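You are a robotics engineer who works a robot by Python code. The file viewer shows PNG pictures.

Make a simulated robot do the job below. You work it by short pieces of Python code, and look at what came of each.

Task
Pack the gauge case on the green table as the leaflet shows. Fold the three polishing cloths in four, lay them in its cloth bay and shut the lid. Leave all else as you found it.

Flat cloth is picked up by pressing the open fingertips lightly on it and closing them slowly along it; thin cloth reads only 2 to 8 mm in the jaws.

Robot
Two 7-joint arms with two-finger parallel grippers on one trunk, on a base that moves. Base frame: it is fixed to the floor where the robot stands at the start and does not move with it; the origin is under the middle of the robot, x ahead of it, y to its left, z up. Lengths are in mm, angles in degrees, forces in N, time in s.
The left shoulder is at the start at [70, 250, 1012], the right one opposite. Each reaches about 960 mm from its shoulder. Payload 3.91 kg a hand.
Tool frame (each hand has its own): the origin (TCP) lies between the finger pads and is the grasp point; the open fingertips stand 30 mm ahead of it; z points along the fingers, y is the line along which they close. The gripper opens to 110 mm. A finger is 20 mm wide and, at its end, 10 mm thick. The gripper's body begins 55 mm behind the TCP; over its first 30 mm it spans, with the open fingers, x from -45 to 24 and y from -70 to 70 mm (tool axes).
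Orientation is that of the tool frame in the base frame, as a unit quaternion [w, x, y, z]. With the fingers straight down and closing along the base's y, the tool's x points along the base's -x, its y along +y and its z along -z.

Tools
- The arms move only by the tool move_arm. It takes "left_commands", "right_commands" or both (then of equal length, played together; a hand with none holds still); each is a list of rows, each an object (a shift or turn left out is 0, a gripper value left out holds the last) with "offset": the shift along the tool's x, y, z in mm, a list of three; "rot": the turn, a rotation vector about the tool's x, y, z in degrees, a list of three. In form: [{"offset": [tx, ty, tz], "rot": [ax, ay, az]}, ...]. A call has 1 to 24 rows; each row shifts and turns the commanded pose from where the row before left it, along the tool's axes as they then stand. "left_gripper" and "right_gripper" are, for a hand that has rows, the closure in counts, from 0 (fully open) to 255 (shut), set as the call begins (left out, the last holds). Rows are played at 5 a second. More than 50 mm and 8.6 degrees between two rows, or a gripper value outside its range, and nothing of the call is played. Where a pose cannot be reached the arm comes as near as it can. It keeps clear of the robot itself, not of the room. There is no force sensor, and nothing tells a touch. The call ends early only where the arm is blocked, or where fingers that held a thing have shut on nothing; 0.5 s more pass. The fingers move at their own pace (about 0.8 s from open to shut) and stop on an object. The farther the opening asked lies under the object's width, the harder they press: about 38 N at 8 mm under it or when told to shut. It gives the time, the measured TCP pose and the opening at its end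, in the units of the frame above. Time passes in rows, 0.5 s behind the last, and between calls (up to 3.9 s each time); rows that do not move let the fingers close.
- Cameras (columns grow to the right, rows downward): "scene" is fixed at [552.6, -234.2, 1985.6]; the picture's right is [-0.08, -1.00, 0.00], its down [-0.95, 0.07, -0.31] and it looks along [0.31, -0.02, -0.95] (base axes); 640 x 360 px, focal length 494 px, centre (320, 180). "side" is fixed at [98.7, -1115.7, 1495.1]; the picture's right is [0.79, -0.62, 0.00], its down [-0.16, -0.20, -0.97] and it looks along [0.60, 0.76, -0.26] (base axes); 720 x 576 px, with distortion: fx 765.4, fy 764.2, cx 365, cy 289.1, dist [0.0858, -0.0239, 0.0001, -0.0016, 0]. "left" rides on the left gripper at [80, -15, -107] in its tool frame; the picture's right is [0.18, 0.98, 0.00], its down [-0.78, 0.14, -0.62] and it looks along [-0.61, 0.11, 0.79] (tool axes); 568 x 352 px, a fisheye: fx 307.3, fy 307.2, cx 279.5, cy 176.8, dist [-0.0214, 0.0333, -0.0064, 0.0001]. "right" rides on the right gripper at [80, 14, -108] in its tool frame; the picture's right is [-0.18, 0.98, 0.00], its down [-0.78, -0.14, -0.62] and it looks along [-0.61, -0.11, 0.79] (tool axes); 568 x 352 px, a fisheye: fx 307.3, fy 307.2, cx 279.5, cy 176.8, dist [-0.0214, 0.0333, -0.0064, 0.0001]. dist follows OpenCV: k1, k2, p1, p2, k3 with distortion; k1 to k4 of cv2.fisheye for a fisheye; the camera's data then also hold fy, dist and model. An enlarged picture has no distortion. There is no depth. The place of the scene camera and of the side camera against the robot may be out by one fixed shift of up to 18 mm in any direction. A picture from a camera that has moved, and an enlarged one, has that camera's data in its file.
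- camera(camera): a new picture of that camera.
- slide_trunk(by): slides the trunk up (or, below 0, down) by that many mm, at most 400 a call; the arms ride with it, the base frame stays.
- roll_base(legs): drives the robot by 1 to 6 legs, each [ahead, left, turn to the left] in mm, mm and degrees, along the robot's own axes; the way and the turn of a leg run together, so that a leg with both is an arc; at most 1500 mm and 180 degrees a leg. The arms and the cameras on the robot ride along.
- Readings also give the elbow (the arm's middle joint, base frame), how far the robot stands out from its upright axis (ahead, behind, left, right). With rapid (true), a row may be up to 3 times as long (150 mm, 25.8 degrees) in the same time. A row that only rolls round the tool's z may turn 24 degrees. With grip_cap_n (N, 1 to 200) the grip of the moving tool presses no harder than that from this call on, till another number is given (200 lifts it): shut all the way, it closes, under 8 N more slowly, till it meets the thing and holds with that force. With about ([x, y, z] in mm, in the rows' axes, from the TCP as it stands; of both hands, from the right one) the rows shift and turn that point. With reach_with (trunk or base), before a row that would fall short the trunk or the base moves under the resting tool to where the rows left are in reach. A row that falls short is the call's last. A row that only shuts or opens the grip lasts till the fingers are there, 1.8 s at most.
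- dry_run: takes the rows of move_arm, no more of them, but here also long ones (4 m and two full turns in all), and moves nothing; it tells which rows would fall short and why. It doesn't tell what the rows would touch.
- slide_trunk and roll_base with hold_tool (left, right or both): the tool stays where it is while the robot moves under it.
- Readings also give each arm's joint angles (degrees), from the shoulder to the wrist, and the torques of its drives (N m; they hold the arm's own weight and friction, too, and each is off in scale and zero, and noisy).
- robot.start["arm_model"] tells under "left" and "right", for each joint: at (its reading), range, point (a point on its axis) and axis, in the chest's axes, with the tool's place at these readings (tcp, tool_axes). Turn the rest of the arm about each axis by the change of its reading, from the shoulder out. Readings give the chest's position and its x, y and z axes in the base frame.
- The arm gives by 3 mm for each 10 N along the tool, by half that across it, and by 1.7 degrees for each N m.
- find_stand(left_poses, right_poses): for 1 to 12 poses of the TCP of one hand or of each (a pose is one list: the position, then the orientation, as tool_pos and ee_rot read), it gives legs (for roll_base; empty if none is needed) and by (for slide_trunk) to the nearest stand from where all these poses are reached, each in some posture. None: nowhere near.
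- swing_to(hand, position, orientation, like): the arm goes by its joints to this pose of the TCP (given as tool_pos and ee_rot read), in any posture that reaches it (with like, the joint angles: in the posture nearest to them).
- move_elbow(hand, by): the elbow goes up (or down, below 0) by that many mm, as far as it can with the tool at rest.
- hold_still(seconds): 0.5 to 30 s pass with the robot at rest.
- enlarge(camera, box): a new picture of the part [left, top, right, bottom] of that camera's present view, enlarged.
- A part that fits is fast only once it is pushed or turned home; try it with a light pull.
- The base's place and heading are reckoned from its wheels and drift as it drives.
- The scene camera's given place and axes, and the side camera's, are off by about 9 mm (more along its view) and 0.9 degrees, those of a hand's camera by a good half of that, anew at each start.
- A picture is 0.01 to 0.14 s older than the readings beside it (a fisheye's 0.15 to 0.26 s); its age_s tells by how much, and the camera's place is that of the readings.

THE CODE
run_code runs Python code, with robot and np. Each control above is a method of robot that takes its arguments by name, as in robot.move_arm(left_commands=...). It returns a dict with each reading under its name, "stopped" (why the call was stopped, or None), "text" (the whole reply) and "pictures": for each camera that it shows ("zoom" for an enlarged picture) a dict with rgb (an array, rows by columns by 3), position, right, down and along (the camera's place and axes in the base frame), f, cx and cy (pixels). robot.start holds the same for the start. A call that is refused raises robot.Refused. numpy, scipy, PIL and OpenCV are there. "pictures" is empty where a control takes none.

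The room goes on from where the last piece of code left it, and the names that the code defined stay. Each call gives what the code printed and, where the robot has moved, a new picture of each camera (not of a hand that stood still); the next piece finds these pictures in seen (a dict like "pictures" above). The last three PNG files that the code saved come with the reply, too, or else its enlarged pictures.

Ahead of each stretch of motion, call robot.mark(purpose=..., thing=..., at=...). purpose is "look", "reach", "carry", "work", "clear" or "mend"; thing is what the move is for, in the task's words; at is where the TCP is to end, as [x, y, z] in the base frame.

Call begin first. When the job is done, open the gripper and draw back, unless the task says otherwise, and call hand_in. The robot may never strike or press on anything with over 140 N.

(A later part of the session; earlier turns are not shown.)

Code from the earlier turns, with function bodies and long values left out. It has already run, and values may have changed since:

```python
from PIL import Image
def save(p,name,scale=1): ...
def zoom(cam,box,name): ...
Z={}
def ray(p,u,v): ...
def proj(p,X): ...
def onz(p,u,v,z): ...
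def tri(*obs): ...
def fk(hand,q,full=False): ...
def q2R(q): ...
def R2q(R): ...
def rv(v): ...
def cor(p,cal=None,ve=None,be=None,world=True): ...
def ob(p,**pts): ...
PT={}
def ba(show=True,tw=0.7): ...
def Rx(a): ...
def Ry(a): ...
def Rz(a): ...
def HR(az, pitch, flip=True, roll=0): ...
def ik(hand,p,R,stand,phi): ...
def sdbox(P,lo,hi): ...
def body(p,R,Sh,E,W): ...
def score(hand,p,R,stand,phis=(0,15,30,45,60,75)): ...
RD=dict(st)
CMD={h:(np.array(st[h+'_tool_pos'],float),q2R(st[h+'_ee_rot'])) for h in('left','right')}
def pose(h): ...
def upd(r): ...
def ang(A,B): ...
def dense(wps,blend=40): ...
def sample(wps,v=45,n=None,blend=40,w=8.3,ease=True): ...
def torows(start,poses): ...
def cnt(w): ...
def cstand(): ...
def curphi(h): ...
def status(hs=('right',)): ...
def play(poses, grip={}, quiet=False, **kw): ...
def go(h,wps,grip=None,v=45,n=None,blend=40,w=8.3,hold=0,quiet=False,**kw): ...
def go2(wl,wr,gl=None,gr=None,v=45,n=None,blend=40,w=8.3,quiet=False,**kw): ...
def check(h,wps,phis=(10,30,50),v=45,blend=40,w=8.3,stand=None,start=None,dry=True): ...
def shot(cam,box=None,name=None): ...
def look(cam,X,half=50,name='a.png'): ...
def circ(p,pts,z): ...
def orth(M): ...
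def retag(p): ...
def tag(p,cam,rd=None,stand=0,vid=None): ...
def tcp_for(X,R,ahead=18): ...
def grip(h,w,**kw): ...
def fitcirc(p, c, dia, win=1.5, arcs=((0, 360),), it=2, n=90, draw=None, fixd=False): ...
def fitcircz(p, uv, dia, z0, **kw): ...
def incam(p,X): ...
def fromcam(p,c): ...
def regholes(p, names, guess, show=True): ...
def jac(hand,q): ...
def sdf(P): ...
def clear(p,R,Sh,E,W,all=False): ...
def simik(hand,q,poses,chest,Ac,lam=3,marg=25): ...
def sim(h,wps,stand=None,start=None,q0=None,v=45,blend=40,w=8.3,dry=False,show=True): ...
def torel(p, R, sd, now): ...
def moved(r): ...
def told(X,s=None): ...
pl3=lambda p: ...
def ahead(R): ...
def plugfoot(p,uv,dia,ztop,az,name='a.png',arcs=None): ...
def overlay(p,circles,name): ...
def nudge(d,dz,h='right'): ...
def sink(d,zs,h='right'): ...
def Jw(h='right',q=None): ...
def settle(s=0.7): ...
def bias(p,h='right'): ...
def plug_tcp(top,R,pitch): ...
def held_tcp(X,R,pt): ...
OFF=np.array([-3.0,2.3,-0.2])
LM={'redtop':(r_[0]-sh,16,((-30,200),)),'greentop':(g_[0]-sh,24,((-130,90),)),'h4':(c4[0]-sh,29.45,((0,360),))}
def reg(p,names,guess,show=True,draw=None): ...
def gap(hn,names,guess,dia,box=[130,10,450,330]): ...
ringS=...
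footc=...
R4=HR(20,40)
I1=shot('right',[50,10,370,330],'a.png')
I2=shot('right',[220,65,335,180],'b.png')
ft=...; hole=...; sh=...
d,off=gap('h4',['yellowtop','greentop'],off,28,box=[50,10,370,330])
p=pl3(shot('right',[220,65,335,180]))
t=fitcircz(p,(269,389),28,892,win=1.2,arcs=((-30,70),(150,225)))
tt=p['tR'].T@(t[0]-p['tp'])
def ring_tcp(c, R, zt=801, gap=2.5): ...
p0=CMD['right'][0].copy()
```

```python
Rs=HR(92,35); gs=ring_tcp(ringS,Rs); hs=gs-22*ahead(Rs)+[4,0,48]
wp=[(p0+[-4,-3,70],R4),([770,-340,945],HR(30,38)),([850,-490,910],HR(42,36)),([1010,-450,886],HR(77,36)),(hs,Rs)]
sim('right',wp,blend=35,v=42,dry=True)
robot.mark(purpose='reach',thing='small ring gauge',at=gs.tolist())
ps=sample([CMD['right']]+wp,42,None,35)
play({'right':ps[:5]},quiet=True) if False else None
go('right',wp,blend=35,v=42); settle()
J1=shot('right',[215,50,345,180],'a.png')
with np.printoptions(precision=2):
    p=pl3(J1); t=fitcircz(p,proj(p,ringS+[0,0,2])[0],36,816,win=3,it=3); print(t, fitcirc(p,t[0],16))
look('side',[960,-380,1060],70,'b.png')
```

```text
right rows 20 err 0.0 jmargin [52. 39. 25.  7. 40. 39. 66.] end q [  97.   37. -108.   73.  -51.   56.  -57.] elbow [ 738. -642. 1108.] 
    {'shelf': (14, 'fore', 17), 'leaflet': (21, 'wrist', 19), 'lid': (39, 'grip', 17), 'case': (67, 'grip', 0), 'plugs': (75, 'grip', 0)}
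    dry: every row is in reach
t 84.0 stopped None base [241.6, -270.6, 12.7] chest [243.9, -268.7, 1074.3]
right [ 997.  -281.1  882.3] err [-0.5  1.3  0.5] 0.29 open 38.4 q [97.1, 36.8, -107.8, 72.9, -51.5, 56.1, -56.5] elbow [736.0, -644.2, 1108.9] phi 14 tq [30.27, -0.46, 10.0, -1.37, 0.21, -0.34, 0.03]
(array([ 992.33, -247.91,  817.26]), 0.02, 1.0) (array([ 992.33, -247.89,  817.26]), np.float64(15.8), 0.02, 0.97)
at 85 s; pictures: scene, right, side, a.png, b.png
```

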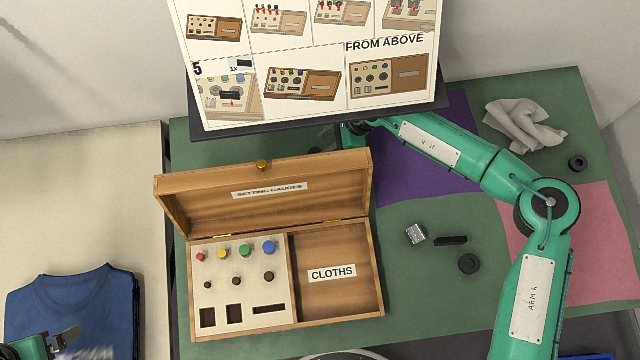

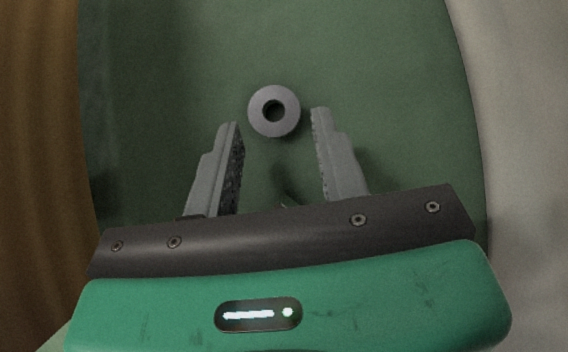

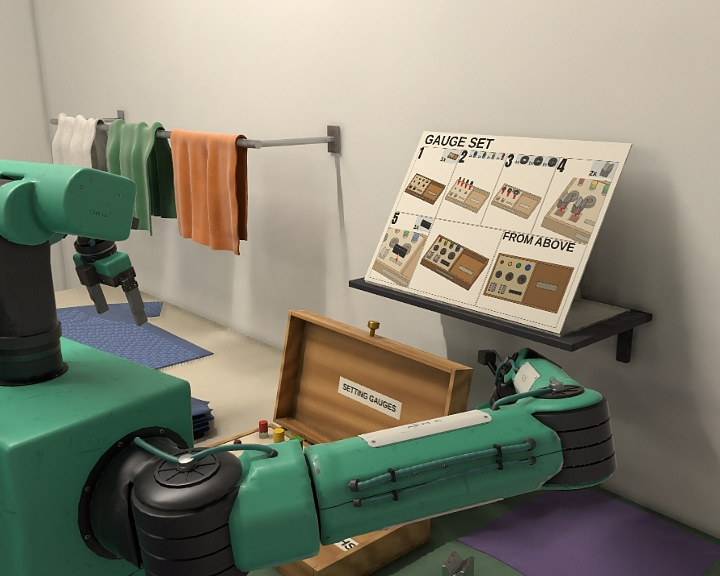

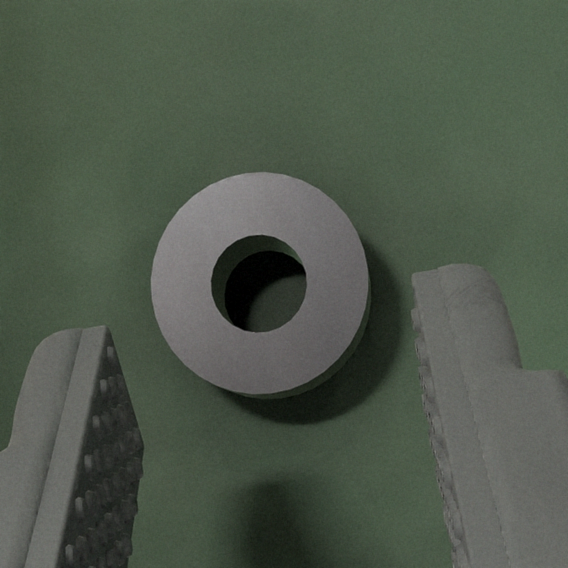

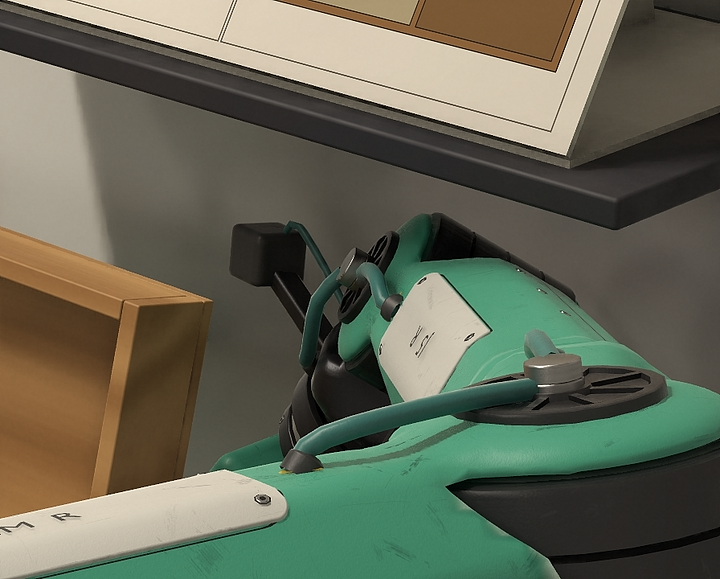

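```python
gs=ring_tcp(t[0],Rs,801.2)-bias(J1)
wp=[(gs-3*ahead(Rs)+[0,0,22],Rs),(gs,Rs)]
go('right',wp,grip=54,v=16,blend=8,quiet=True); settle(0.5)
J2=shot('right',[215,70,335,190],'a.png')
p=pl3(J2); t2=fitcircz(p,proj(p,t[0])[0],36,817,win=3,it=3); tt=J2['tR'].T@(t2[0]-J2['tp']); print(t2,tt)
if abs(tt[1])<3: grip('right',0); J3=shot('right',[215,70,335,190],'b.png')
```

```text
(array([ 992.5, -247.4,  816.9]), 0.02, 1.0) [ 0.5  0.1 23.3]
t 87.8 stopped None base [241.6, -270.6, 12.7] chest [243.2, -269.2, 1074.5]
right [ 992.6 -260.   835. ] err [-0.3  0.9  2.3] 0.2 open 34.4 q [92.7, 34.4, -107.8, 71.8, -53.0, 51.9, -56.8] elbow [743.1, -628.0, 1084.1] phi 15 tq [28.06, 0.88, 7.7, -0.65, 0.0, -0.09, 0.04]
at 88 s; pictures: scene, right, side, a.png, b.png
```

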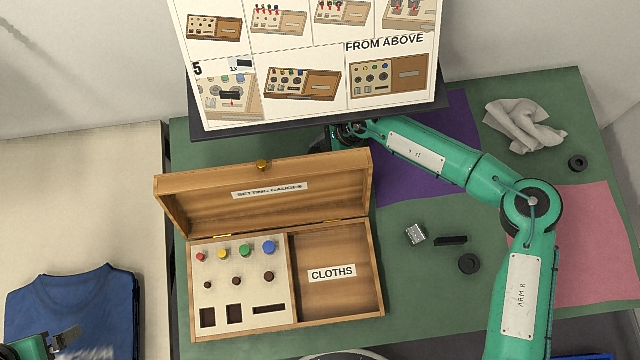

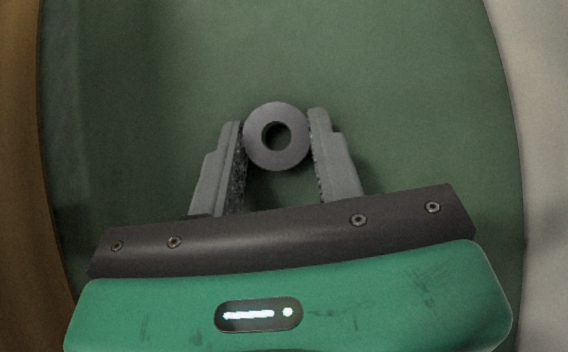

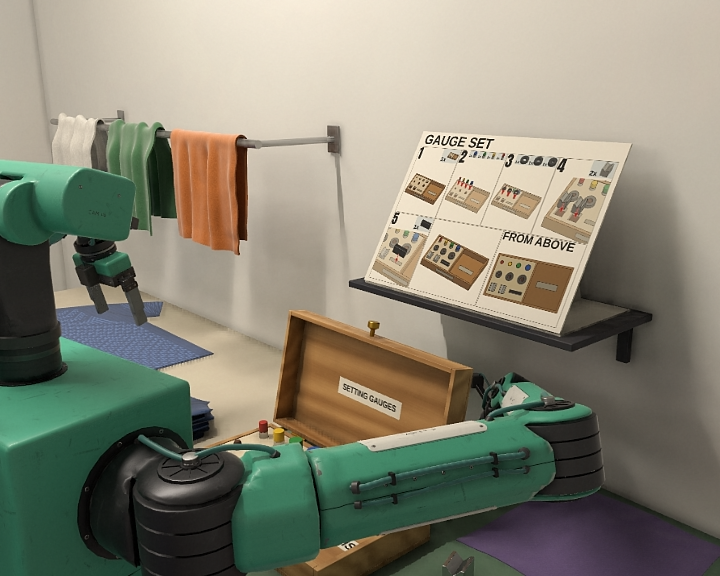

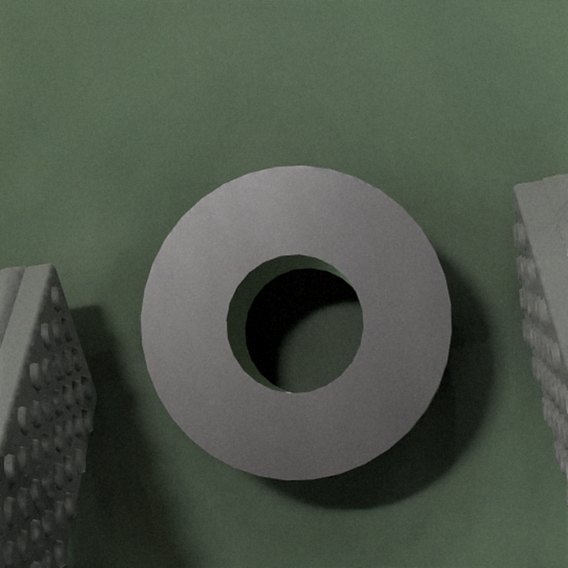

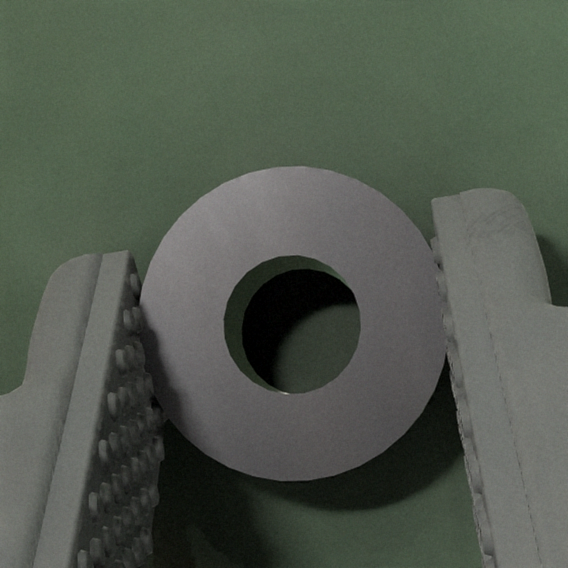

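```python
with np.printoptions(precision=2):
    p=pl3(J3); t=fitcircz(p,(292,324),36,817,win=1.2,arcs=((40,140),(220,320))); topt=J3['tR'].T@(t[0]-J3['tp']); print(t,topt)
Rp=HR(50,35); p1t=PT['p1']+OFF
hv=held_tcp(p1t+[0,0,16+7],Rp,topt)
wp=[(gs+[2,-4,54],Rs),([1012,-440,888],HR(78,35)),([860,-490,915],HR(45,35)),([765,-340,945],HR(38,35)),(hv+[5,-40,38],Rp),(hv+[0,0,15],Rp),(hv,Rp)]
sim('right',wp,blend=22,v=44,dry=True)
robot.mark(purpose='carry',thing='small ring gauge',at=(hv-[0,0,23]).tolist())
go('right',wp,blend=22,v=44); settle(0.9)
I1=shot('right',[130,10,450,330],'a.png'); I2=shot('right',[215,70,335,190],'b.png')
```

```text
(array([ 992.43, -247.16,  817.22]), 0.02, 1.0) [ 0.63 -0.23 23.06]
right rows 23 err 0.0 jmargin [51. 25. 24.  8. 48. 55. 90.] end q [ 107.    2. -107.  109. -116.   59.   82.] elbow [ 740. -408. 1188.] 
    {'shelf': (10, 'fore', 1), 'leaflet': (18, 'wrist', 1), 'lid': (30, 'fore', 0), 'plugs': (70, 'grip', 22), 'case': (73, 'grip', 22), 'table': (79, 'grip', 0)}
    dry: every row is in reach
t 93.0 stopped None base [241.6, -270.6, 12.8] chest [243.1, -267.8, 1074.2]
right [678.2  -0.3 905.7] err [-1.3  1.3  0.5] 0.25 open 34.4 q [106.5, 2.5, -106.1, 109.5, -116.1, 59.9, 81.6] elbow [740.1, -411.9, 1183.2] phi 23 tq [25.52, 3.38, 9.36, -2.2, -0.72, 0.03, -0.01]
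at 94 s; pictures: scene, right, side, a.png, b.png
```

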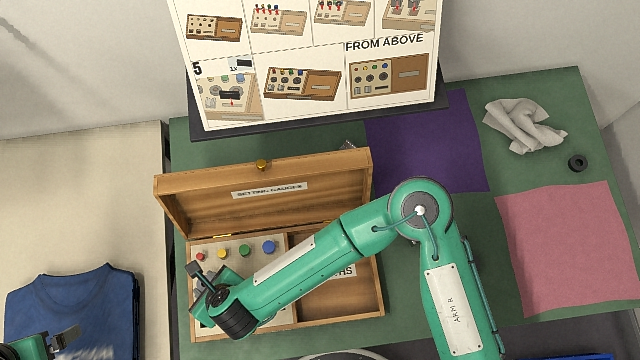

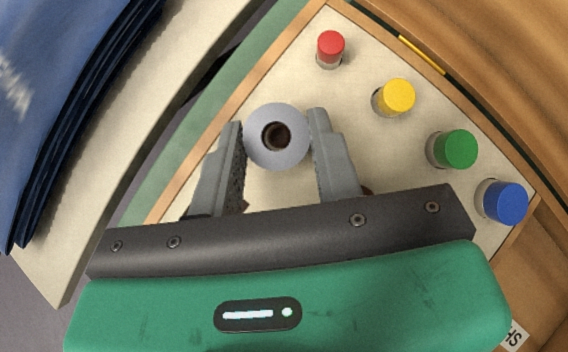

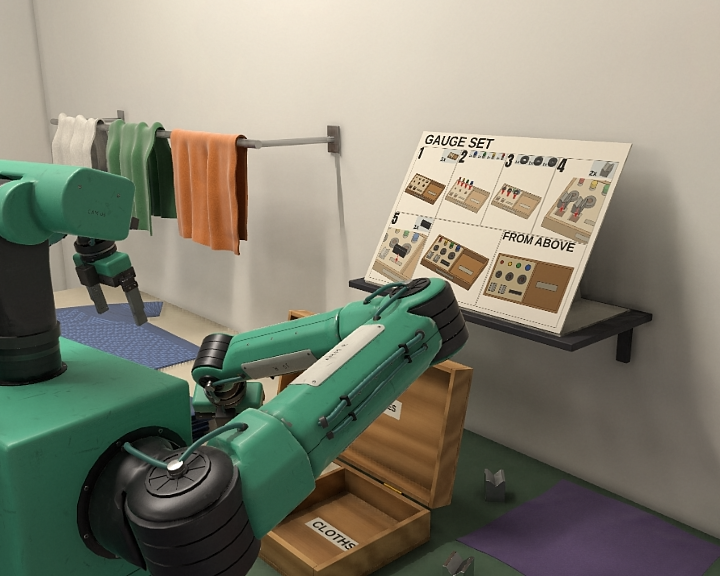

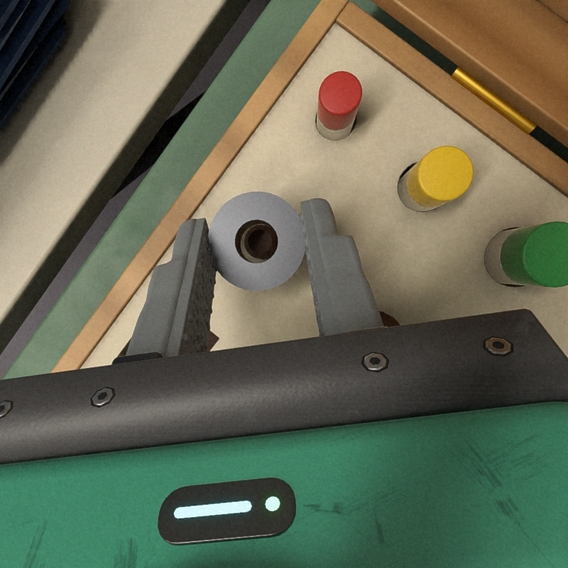

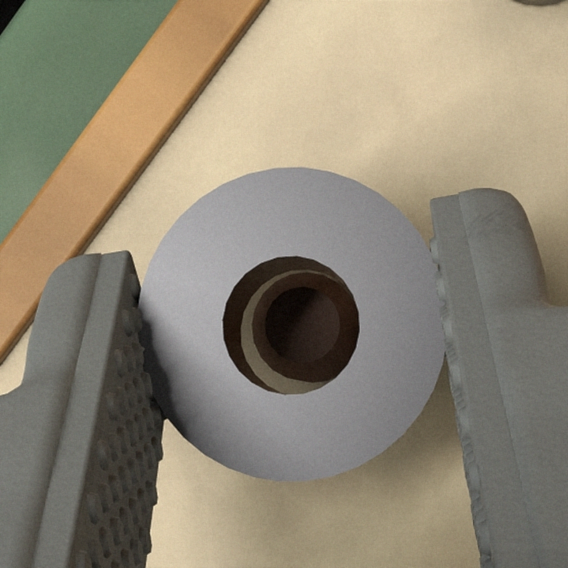

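```python
with np.printoptions(precision=2):
    p=pl3(I2); t=fitcircz(p,(292,324),36,888,win=1.2,arcs=((0,100),(180,280))); print(t,I2['tR'].T@(t[0]-I2['tp']))
    zs=848.2
    pg_=circ(p,[(253,327),(307,273),(307,381),(269,289),(269,365)],zs+13); print('peg',pg_)
    im=p['rgb'].copy(); c=fitcirc(p,pg_[0],pg_[1],arcs=((50,230),),win=0.6,it=1,draw=im); print(c); Image.fromarray(im).save('c.png')
    print('ring bottom bore',circ(p,[(241,332),(303,270),(303,394),(259,288),(259,376)],t[0][2]-16))
    d=c[0]-t[0]; print(d, 'to go',t[0][2]-16-zs)
togo=t[0][2]-16-zs
sink(d,(2,6,11,17,togo-2,togo-0.3))
J4=shot('right',[215,70,335,190],'a.png')
p=pl3(J4); t=fitcircz(p,(292,324),36,865,win=1.2,arcs=((0,100),(180,280))); print(t,J4['tR'].T@(t[0]-J4['tp']))
```

```text
(array([687.33,   9.14, 887.47]), 0.02, 1.0) [ 0.46 -0.4  23.22]
peg (array([687.93,  10.62, 861.2 ]), np.float64(14.4), 0.04)
(array([687.91,  10.79, 861.2 ]), np.float64(14.52), 0.02, 1.0)
ring bottom bore (array([687.27,   9.44, 871.47]), np.float64(15.64), 0.02)
[  0.58   1.64 -26.27] to go 23.271773159432882
t 95.6 stopped None base [241.6, -270.6, 12.7] chest [243.3, -267.8, 1074.2]
right [679.5   0.9 883.1] err [-0.6  0.9  0.8] 0.29 open 34.4 q [104.7, 1.8, -108.0, 109.0, -119.0, 59.0, 83.0] elbow [742.0, -406.0, 1170.0] phi 23 tq [24.94, 3.34, 9.95, -1.92, -0.63, -0.15, 0.03]
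(array([688.5,  10.7, 864.9]), 0.02, 1.0) [ 0.5 -0.4 23.2]
at 96 s; pictures: scene, right, side, c.png, a.png
```

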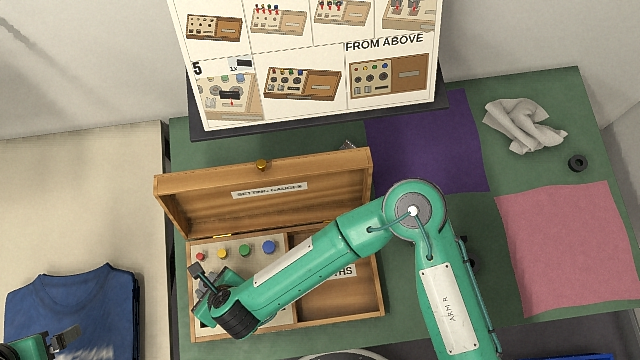

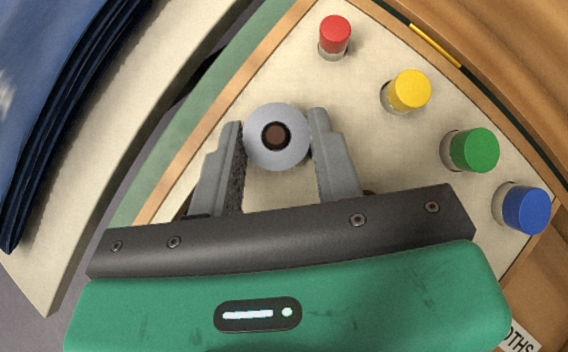

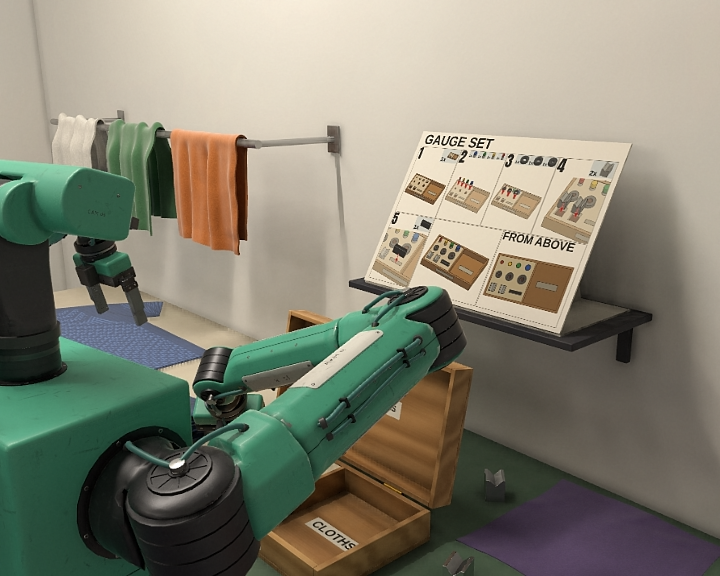

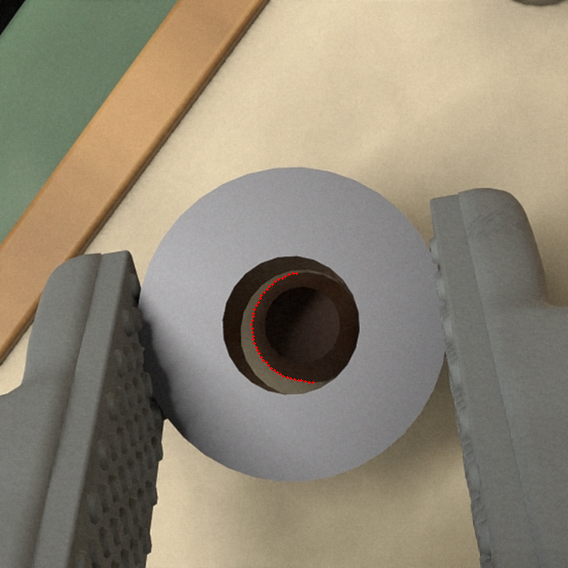

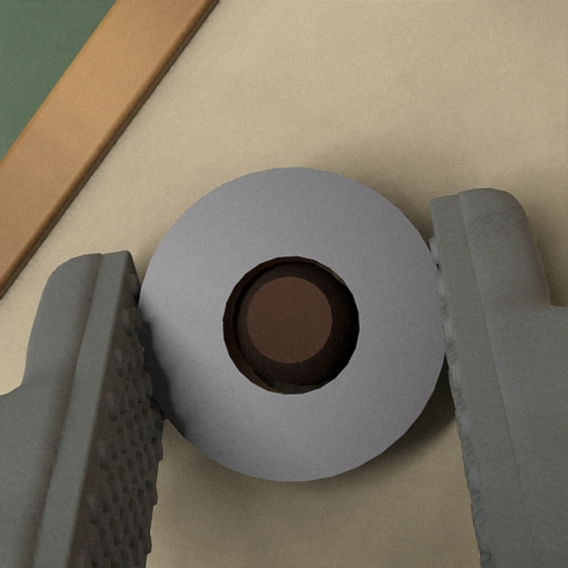

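```python
robot.mark(purpose='clear',thing='small ring gauge',at=(CMD['right'][0]+[-3,-4,60]).tolist())
play({'right':[CMD['right']]},{'right':48},quiet=True)
rm=told(onz(cor(Z['s2']),471,283,816.5)); print(rm)
Rm=HR(-20,30); gm=ring_tcp(rm,Rm); hm=gm-14*ahead(Rm)+[0,0,42]
p0=CMD['right'][0].copy()
wp=[(p0+[0,-6,62],Rp),([745,-330,945],HR(30,33)),([830,-600,930],HR(5,31)),(hm+[-15,25,22],Rm),(hm,Rm)]
sim('right',wp,blend=35,v=47,dry=True)
robot.mark(purpose='reach',thing='middle ring gauge',at=gm.tolist())
go('right',wp,blend=35,v=47); settle()
J1=shot('right',[205,50,355,200],'a.png')
with np.printoptions(precision=2):
    p=pl3(J1); t=fitcircz(p,proj(p,rm)[0],42,816,win=4,it=3); print(t, fitcirc(p,t[0],20))
```

```text
[ 918.6 -889.5  816.5]
right rows 22 err 0.0 jmargin [46. 26. 24.  6. 49. 44. 88.] end q [ 121.   96. -123.   92. -109.   63.   33.] elbow [ 438. -889. 1053.] 
    {'lid': (70, 'cam', 9), 'plugs': (73, 'grip', 0), 'case': (78, 'grip', 0)}
    dry: every row is in reach
t 101.5 stopped None base [241.6, -270.6, 12.7] chest [242.4, -270.8, 1074.2]
right [ 895.1 -879.8  877. ] err [-0.6  1.3  0.5] 0.27 open 48.3 q [120.7, 96.2, -121.9, 92.3, -109.2, 63.2, 33.8] elbow [436.2, -891.9, 1052.1] phi -1 tq [9.59, -11.15, 10.58, 0.41, -0.39, -0.3, 0.09]
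(array([ 918.32, -889.55,  817.  ]), 0.03, 0.94) (array([ 918.35, -889.56,  817.  ]), np.float64(19.78), 0.04, 0.91)
at 102 s; pictures: scene, right, side, a.png
```

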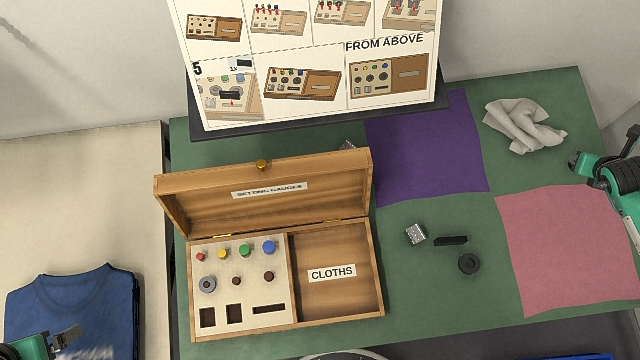

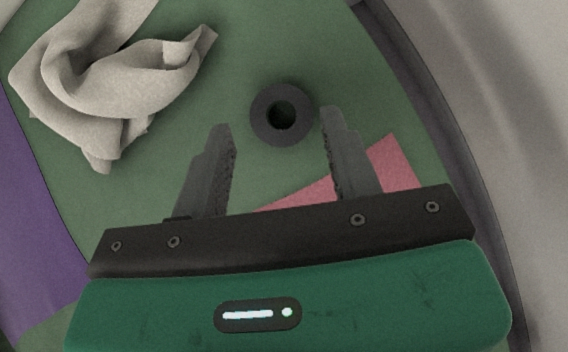

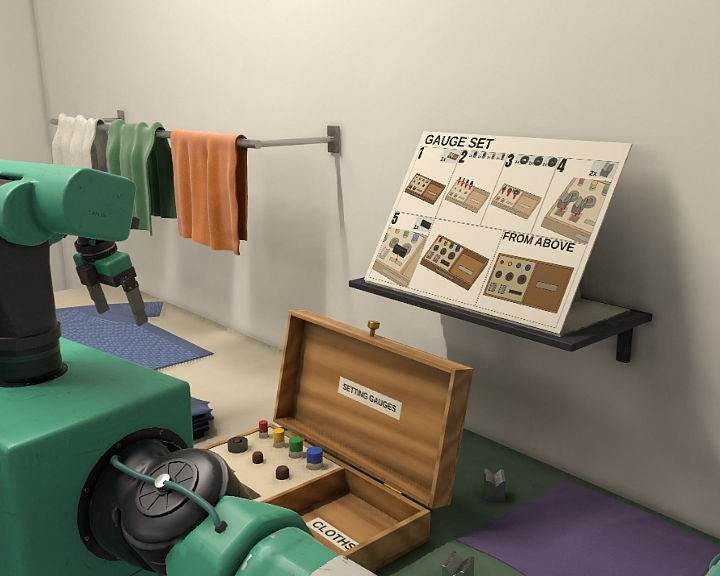

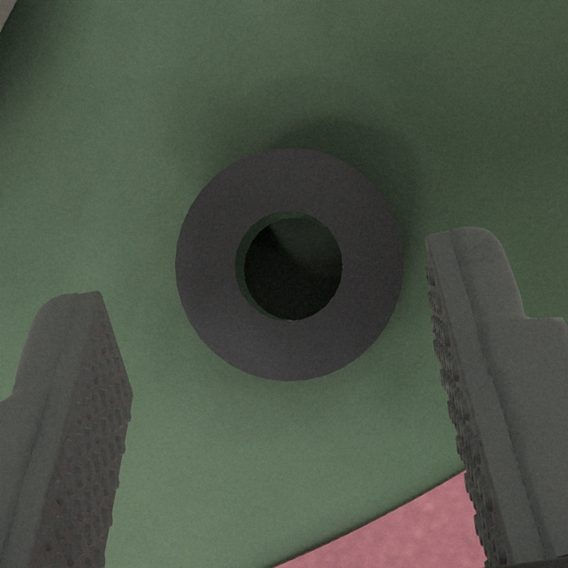

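```python
GR1=shot('right',[0,0,230,200],'c.png')
def ring_pick(t,R,od,opening,J1):
    g=ring_tcp(t[0],R,t[0][2]-16)-bias(J1)
    go('right',[(g-2*ahead(R)+[0,0,20],R),(g,R)],grip=opening,v=16,blend=8,quiet=True); settle(0.5)
    J2=shot('right',[205,60,345,200]); p=pl3(J2); t2=fitcircz(p,proj(p,t[0])[0],od,817,win=3,it=3); tt=J2['tR'].T@(t2[0]-J2['tp']); print(t2,tt)
    assert abs(tt[1])<3
    grip('right',0); J3=shot('right',[205,60,345,200]); az=np.degrees(np.arctan2(*ahead(R)[1::-1]))
    p=pl3(J3); t3=fitcircz(p,proj(p,t2[0])[0],od,817,win=1.5,arcs=((az-50,az+50),(az+130,az+230))); topt=J3['tR'].T@(t3[0]-J3['tp']); print(topt)
    return g,topt
gm,topt=ring_pick(t,Rm,42,60,J1)
assert 38<RD['right_opening']<43
Rp=HR(45,30); pt_=PT['p2']+OFF
hv=held_tcp(pt_+[0,0,16+7],Rp,topt)
wp=[(gm+[-4,4,70],Rm),([825,-590,930],HR(8,30)),([745,-330,940],HR(30,30)),(hv+[4,-35,34],Rp),(hv+[0,0,15],Rp),(hv,Rp)]
sim('right',wp,blend=22,v=47)
robot.mark(purpose='carry',thing='middle ring gauge',at=(hv-[0,0,23]).tolist())
go('right',wp,blend=22,v=47); settle(0.9)
I2=shot('right',[205,60,345,200],'b.png')
```

```text
(array([ 918.6, -889.4,  816.5]), 0.03, 0.99) [-0.8 -1.3 22. ]
t 104.8 stopped None base [241.6, -270.6, 12.8] chest [242.3, -270.3, 1074.2]
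right [ 908.1 -884.7  835.3] err [-0.5  2.4  1.6] 0.4 open 40.7 q [116.1, 93.3, -125.4, 88.7, -108.4, 54.7, 35.3] elbow [451.7, -889.1, 1061.1] phi 6 tq [9.13, -9.67, 8.79, -0.95, -0.38, -0.1, -0.08]
[-0.4 -0.5 22.2]
right rows 22 err 0.0 jmargin [50. 32. 25.  7. 53. 44. 90.] end q [ 107.    9. -106.  115. -111.   64.   82.] elbow [ 748. -457. 1186.] 
    {'lid': (64, 'cam', 12), 'plugs': (79, 'grip', 21), 'case': (80, 'grip', 21), 'table': (87, 'grip', 0)}
t 110.3 stopped None base [241.6, -270.6, 12.8] chest [243.1, -268.3, 1074.6]
right [684.5 -62.  905.9] err [-0.7  0.6 -0.2] 0.26 open 40.7 q [106.9, 9.4, -105.6, 115.7, -111.5, 64.1, 82.5] elbow [747.2, -459.0, 1186.1] phi 21 tq [24.92, 3.16, 9.65, -2.32, -0.73, -0.02, 0.03]
at 111 s; pictures: scene, right, side, c.png, b.png
```

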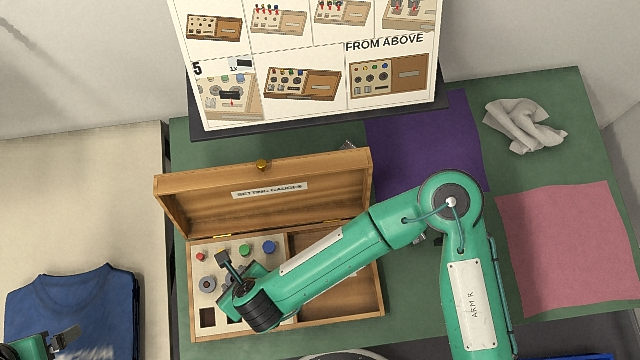

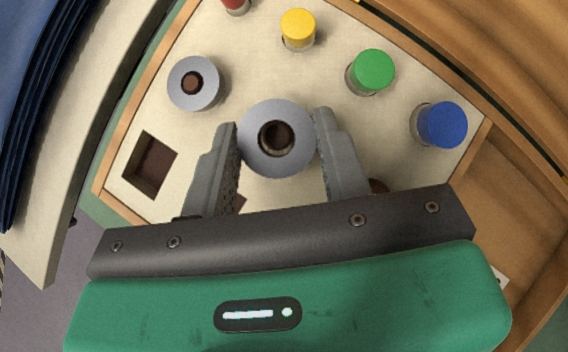

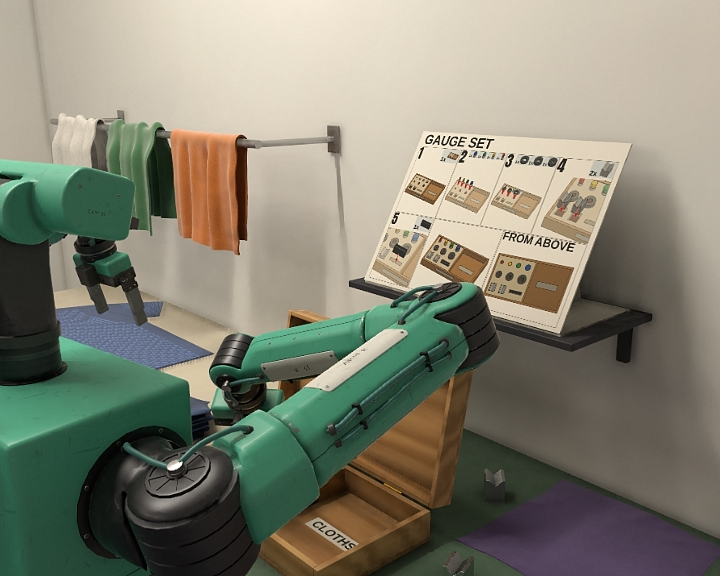

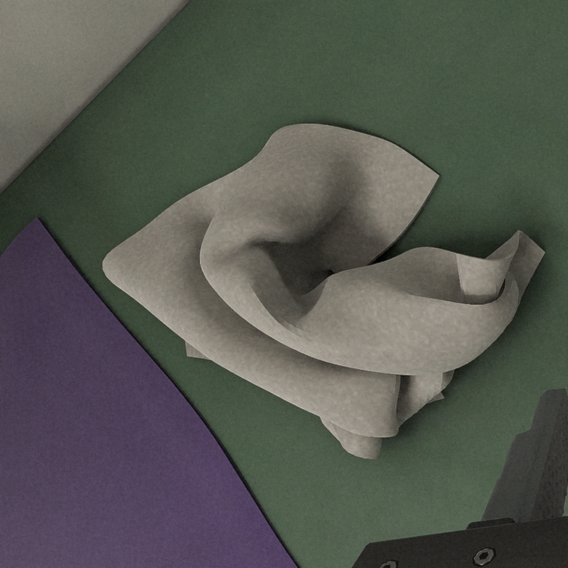

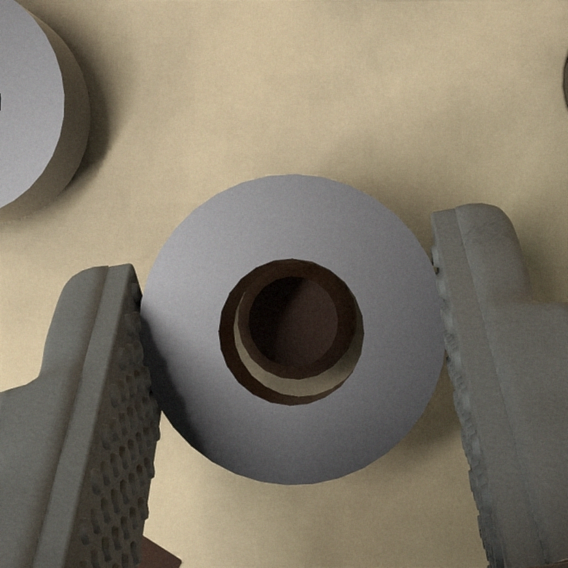

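```python
def ring_place(I2,uv,od,peguv,pd,az):
  with np.printoptions(precision=2):
    p=pl3(I2); t=fitcircz(p,uv,od,888,win=1.5,arcs=((az-50,az+50),(az+130,az+230))); t0=I2['tR'].T@(t[0]-I2['tp']); print(t,t0)
    pg_=circ(p,peguv,848.2+13); print('peg',pg_)
    d=pg_[0]-t[0]; togo=t[0][2]-16-848.2; print(d,togo)
    assert np.hypot(d[0],d[1])<4 and abs(pg_[1]-pd)<1
    sink(d*0.95,(2,6,11,17,togo-2,togo-0.2))
    J4=shot('right',[205,60,345,200],'a.png'); p=pl3(J4); t=fitcircz(p,uv,od,865,win=1.5,arcs=((az-50,az+50),(az+130,az+230))); print(t,J4['tR'].T@(t[0]-J4['tp']))
ring_place(I2,(292,329),42,[(238,320),(297,379),(356,320),(255,362),(339,362)],18.5,45)
```

```text
(array([692.13, -55.11, 887.02]), 0.02, 1.0) [-0.4  -0.46 22.16]
peg (array([692.14, -53.25, 861.2 ]), np.float64(18.76), 0.06)
[  0.01   1.86 -25.82] 22.81889666461518
t 112.7 stopped None base [241.6, -270.6, 12.7] chest [243.1, -268.2, 1074.6]
right [684.3 -59.6 882.7] err [-0.91  1.2  -0.8 ] 0.2 open 40.5 q [104.6, 8.6, -107.2, 115.2, -114.6, 63.7, 83.8] elbow [750.0, -453.1, 1169.9] phi 21 tq [25.05, 1.99, 10.08, -1.96, -0.67, -0.14, 0.02]
(array([692.06, -52.75, 863.94]), 0.02, 1.0) [-0.38 -0.44 22.14]
at 113 s; pictures: scene, right, side, a.png
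```

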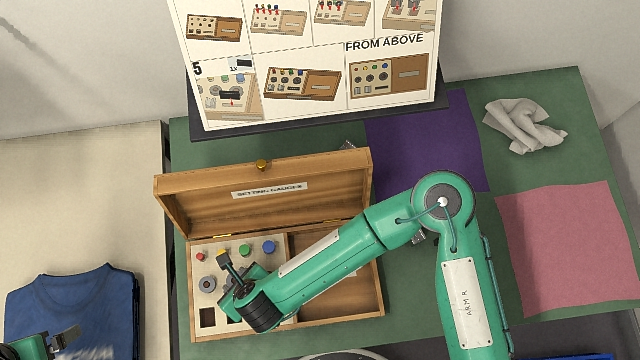

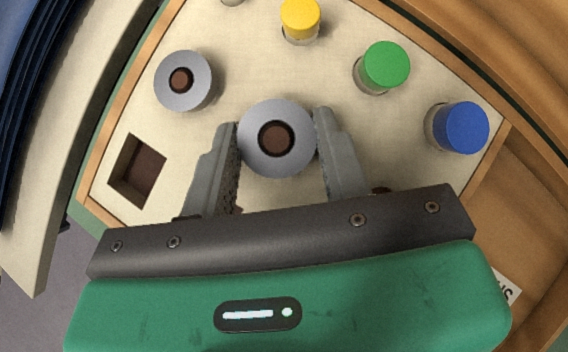

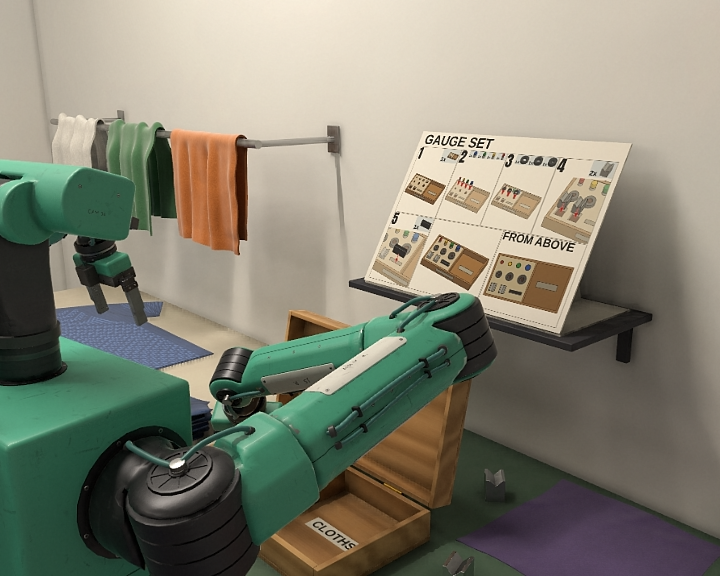

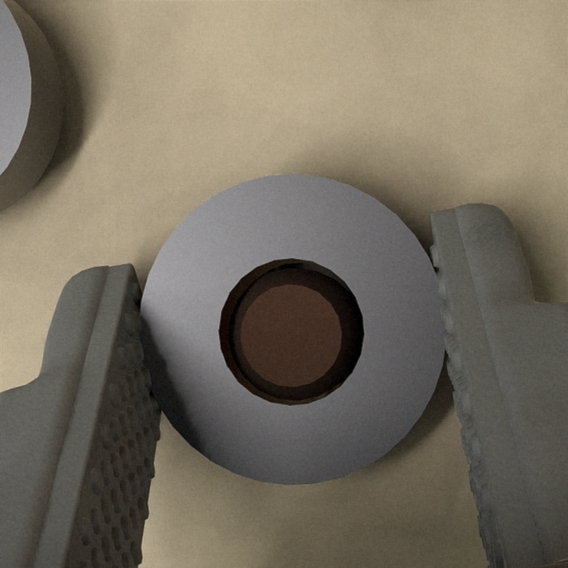

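```python
robot.mark(purpose='clear',thing='middle ring gauge',at=(CMD['right'][0]+[-3,-4,60]).tolist())
play({'right':[CMD['right']]},{'right':52},quiet=True)
rl=told(PT['ringL']); print(rl); p0=CMD['right'][0].copy()
for az,pt in((0,15),(20,15),(40,15),(20,10),(20,20)):
    Rl=HR(az,pt); gl=ring_tcp(rl,Rl); hl=gl-5*ahead(Rl)+[0,0,50]
    wp=[(p0+[0,-6,62],Rp),([735,-330,940],HR(30,22)),(hl+[10,50,35],Rl),(hl,Rl)]
    print(az,pt); q=sim('right',wp,blend=35,v=47); q=sim('right',[(gl,Rl)],start=(hl,Rl),q0=q)
```

```text
[ 696.2 -582.3  816.6]
0 15
right rows 14 err 0.0 jmargin [50. 33. 28.  1. 53. 30. 90.] end q [ 119.   97. -119.  142. -105.   85.   60.] elbow [ 434. -890. 1054.] 
    {'lid': (71, 'cam', 7), 'plugs': (82, 'grip', 0), 'case': (85, 'grip', 0)}
right rows 2 err 0.0 jmargin [ 54.  51.  23.   2.  51.  34. 110.] end q [ 112.   95. -124.  141. -113.   77.   62.] elbow [ 441. -889. 1058.] 
    {'table': (78, 'grip', 1)}
20 15
right rows 14 err 0.0 jmargin [50. 33. 30.  3. 53. 33. 90.] end q [ 118.  100. -117.  141. -101.   82.   35.] elbow [ 415. -892. 1044.] 
    {'lid': (72, 'cam', 6), 'plugs': (82, 'grip', 0), 'case': (85, 'grip', 0)}
right rows 2 err 0.0 jmargin [ 54.  48.  24.   4.  55.  37. 135.] end q [ 113.   98. -123.  139. -109.   74.   37.] elbow [ 422. -892. 1050.] 
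    {'table': (78, 'grip', 1)}
40 15
right rows 14 err 0.0 jmargin [50. 33. 30.  4. 53. 35. 90.] end q [ 118.  101. -117.  138.  -95.   80.   11.] elbow [ 406. -893. 1040.] 
    {'lid': (72, 'cam', 6), 'plugs': (82, 'grip', 0), 'case': (85, 'grip', 0)}
right rows 2 err 0.0 jmargin [ 54.  46.  24.   6.  61.  39. 160.] end q [ 113.  100. -123.  137. -103.   72.   12.] elbow [ 413. -893. 1046.] 
    {'table': (78, 'grip', 1)}
20 10
right rows 14 err 0.0 jmargin [50. 33. 29.  5. 53. 30. 90.] end q [ 119.   96. -118.  139.  -97.   85.   36.] elbow [ 437. -890. 1056.] 
    {'lid': (70, 'cam', 7), 'plugs': (82, 'grip', 0), 'case': (85, 'grip', 0)}
right rows 2 err 0.0 jmargin [ 54.  52.  24.   6.  59.  34. 135.] end q [ 113.   94. -123.  137. -105.   77.   37.] elbow [ 445. -889. 1060.] 
    {'table': (82, 'grip', 1)}
20 20
right rows 14 err 0.0 jmargin [50. 33. 30.  0. 53. 36. 90.] end q [ 118.  103. -117.  143. -105.   78.   34.] elbow [ 392. -894. 1032.] 
    {'lid': (73, 'cam', 6), 'plugs': (82, 'grip', 0), 'case': (85, 'grip', 0)}
right rows 2 err 0.0 jmargin [ 54.  44.  23.   2.  51.  41. 135.] end q [ 113.  102. -124.  141. -113.   70.   37.] elbow [ 398. -894. 1040.] 
    {'table': (72, 'grip', 1)}
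at 114 s; pictures: scene, right, side
```

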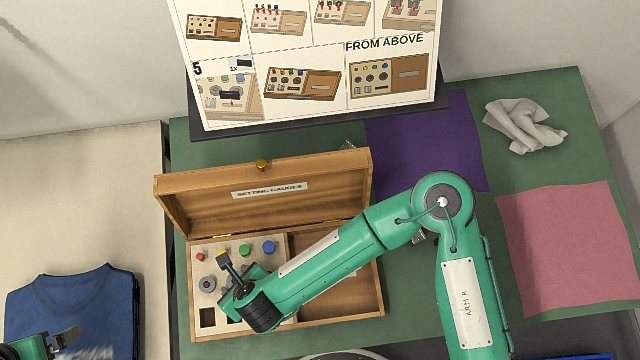

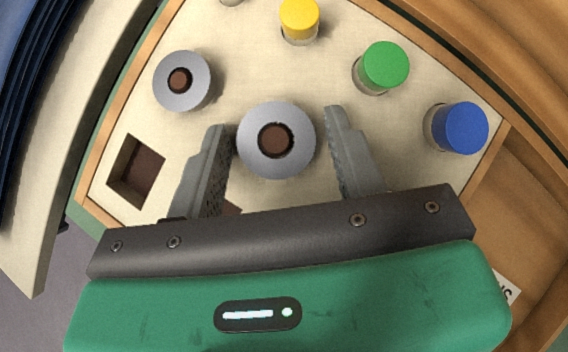

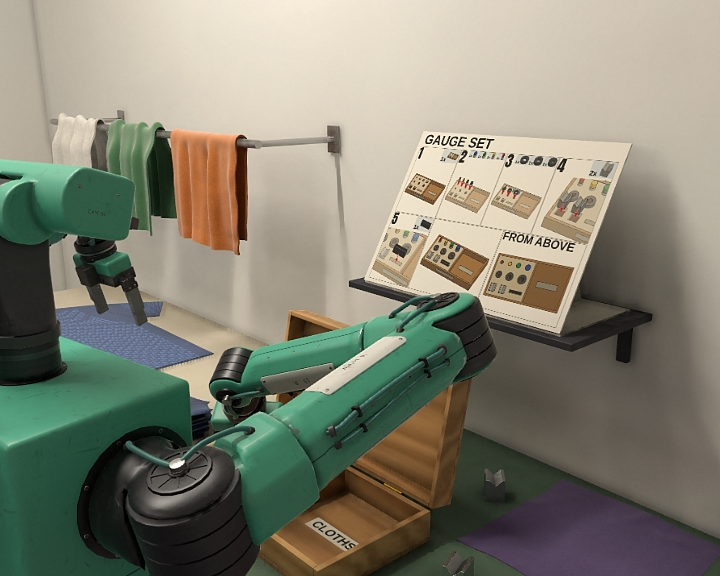

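```python
Rl=HR(55,14); gl=ring_tcp(rl,Rl,gap=4.5); hl=gl-3*ahead(Rl)+[0,0,50]
wp=[(p0+[0,-6,62],Rp),([740,-330,940],HR(45,20)),(hl+[20,45,35],Rl),(hl,Rl)]
q=sim('right',wp,blend=35,v=47,dry=True); q=sim('right',[(gl,Rl)],start=(hl,Rl),q0=q)
robot.mark(purpose='reach',thing='large ring gauge',at=gl.tolist())
go('right',wp,blend=35,v=47); settle()
J1=shot('right',[205,70,355,220],'a.png')
with np.printoptions(precision=2):
    p=pl3(J1); t=fitcircz(p,proj(p,rl)[0],48,816,win=4,it=3,arcs=((0,110),(190,270))); print(t, fitcirc(p,t[0],24))
SV1=shot('right',[180,0,460,140],'b.png')
```

```text
right rows 14 err 0.0 jmargin [51. 33. 32.  8. 53. 35. 90.] end q [ 117.  100. -115.  136.  -91.   80.   -5.] elbow [ 414. -893. 1045.] 
    {'lid': (64, 'grip', 6), 'plugs': (82, 'grip', 0), 'case': (85, 'grip', 0)}
    dry: every row is in reach
right rows 2 err 0.0 jmargin [ 55.  48.  26.   8.  67.  39. 167.] end q [ 113.   99. -121.  135.  -97.   72.   -5.] elbow [ 418. -892. 1049.] 
    {'table': (81, 'grip', 1)}
t 117.2 stopped None base [241.6, -270.6, 12.7] chest [242.2, -270.2, 1073.5]
right [ 692.8 -585.7  886.7] err [-0.8  0.3 -0.3] 0.17 open 52.4 q [115.4, 99.5, -113.4, 136.3, -90.6, 80.1, -4.4] elbow [414.1, -895.1, 1046.0] phi -4 tq [7.67, -7.75, 7.51, 0.52, -0.11, -0.17, 0.09]
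(array([ 695.9 , -584.32,  814.65]), 0.04, 0.94) (array([ 695.91, -584.36,  814.65]), np.float64(23.82), 0.03, 0.99)
at 118 s; pictures: scene, right, side, a.png, b.png
```

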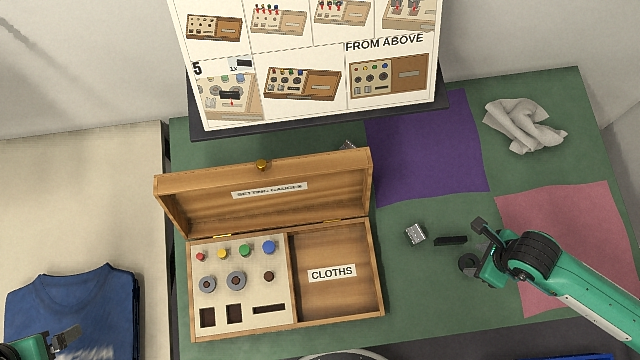

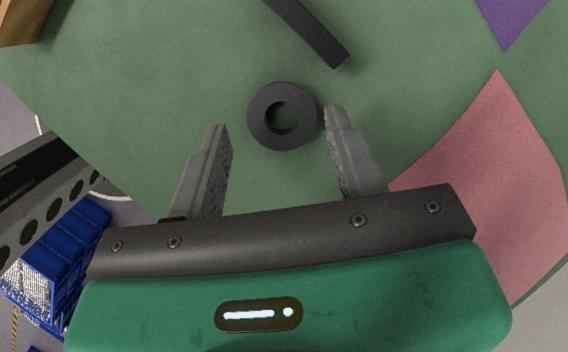

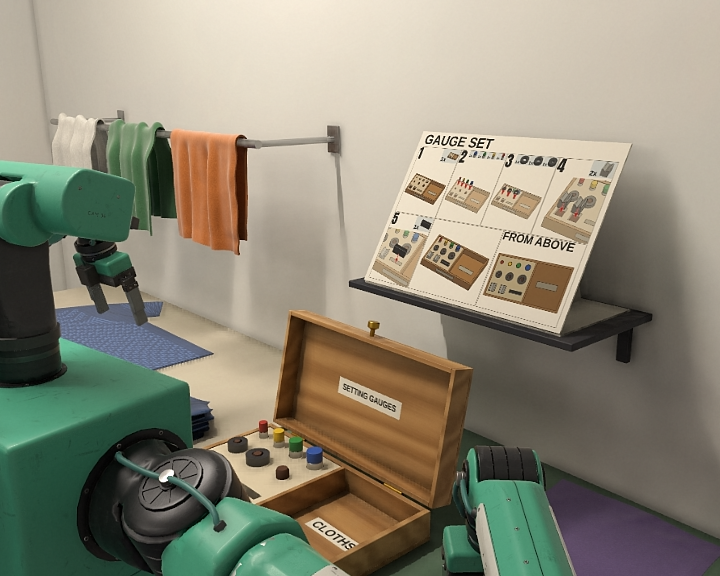

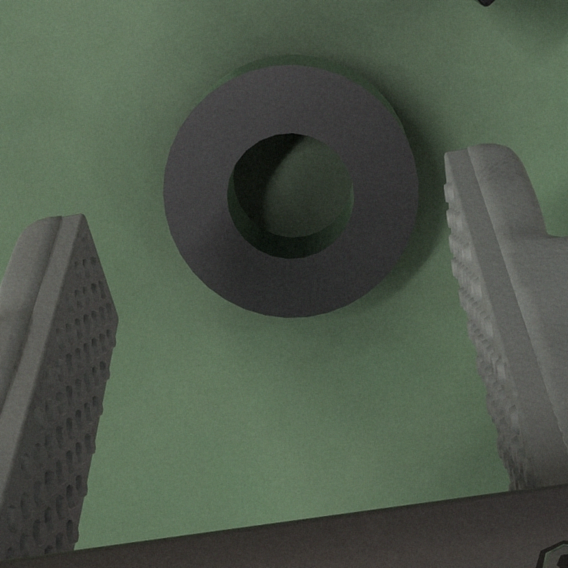

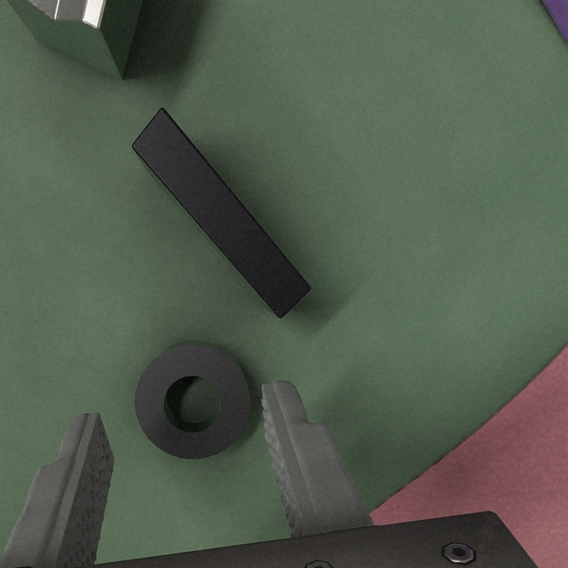

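```python
tl=(onz(pl3(J1),*proj(pl3(J1),t[0])[0],815.3),); tl=(tl[0]+4*ahead(Rl)*0,)
_rt=ring_tcp
def ring_tcp(c,R,zt=801,gap=4.2): 
    low=np.array([c[0],c[1],zt+gap])-8*ahead(R); return low-R@np.array([-10,0,30])
gl,topt=ring_pick(tl,Rl,48,64,J1)
assert 44<RD['right_opening']<49
Rp=HR(35,14); pt_=PT['p3']+OFF
hv=held_tcp(pt_+[0,0,16+7],Rp,topt)
wp=[(gl+[4,2,85],Rl),([715,-440,930],HR(48,14)),(hv+[4,-50,28],Rp),(hv+[0,0,14],Rp),(hv,Rp)]
sim('right',wp,blend=22,v=45)
robot.mark(purpose='carry',thing='large ring gauge',at=(hv-[0,0,23]).tolist())
go('right',wp,blend=22,v=45); settle(0.9)
I2=shot('right',[205,60,345,200],'b.png')
```

```text
(array([ 696. , -584.2,  814.5]), 0.03, 0.94) [ 0.3  0.1 21.1]
t 120.9 stopped None base [241.6, -270.6, 12.7] chest [242.3, -270.4, 1074.3]
right [ 692.3 -588.1  834.6] err [-0.7  0.2 -0. ] 0.25 open 46.0 q [113.9, 99.6, -122.3, 135.4, -97.7, 72.9, -5.3] elbow [411.9, -895.1, 1045.1] phi 1 tq [6.89, -6.92, 8.14, 0.9, -0.08, -0.17, 0.0]
[ 0.5 -0.2 21.2]
right rows 14 err 0.0 jmargin [49. 38. 28.  7. 70. 33. 94.] end q [ 110.   15. -107.  115.  -91.   68.   78.] elbow [ 744. -497. 1206.] 
    {'lid': (74, 'cam', 13)}
t 124.2 stopped None base [241.6, -270.6, 12.7] chest [243.3, -268.3, 1074.5]
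right [ 691.7 -128.   906.9] err [-1.   1.5 -0.5] 0.22 open 46.0 q [109.9, 14.8, -106.6, 115.3, -91.5, 68.6, 78.2] elbow [744.1, -498.0, 1202.9] phi 22 tq [25.2, 1.79, 9.87, -2.75, -0.52, -0.15, -0.05]
at 125 s; pictures: scene, right, side, b.png
```

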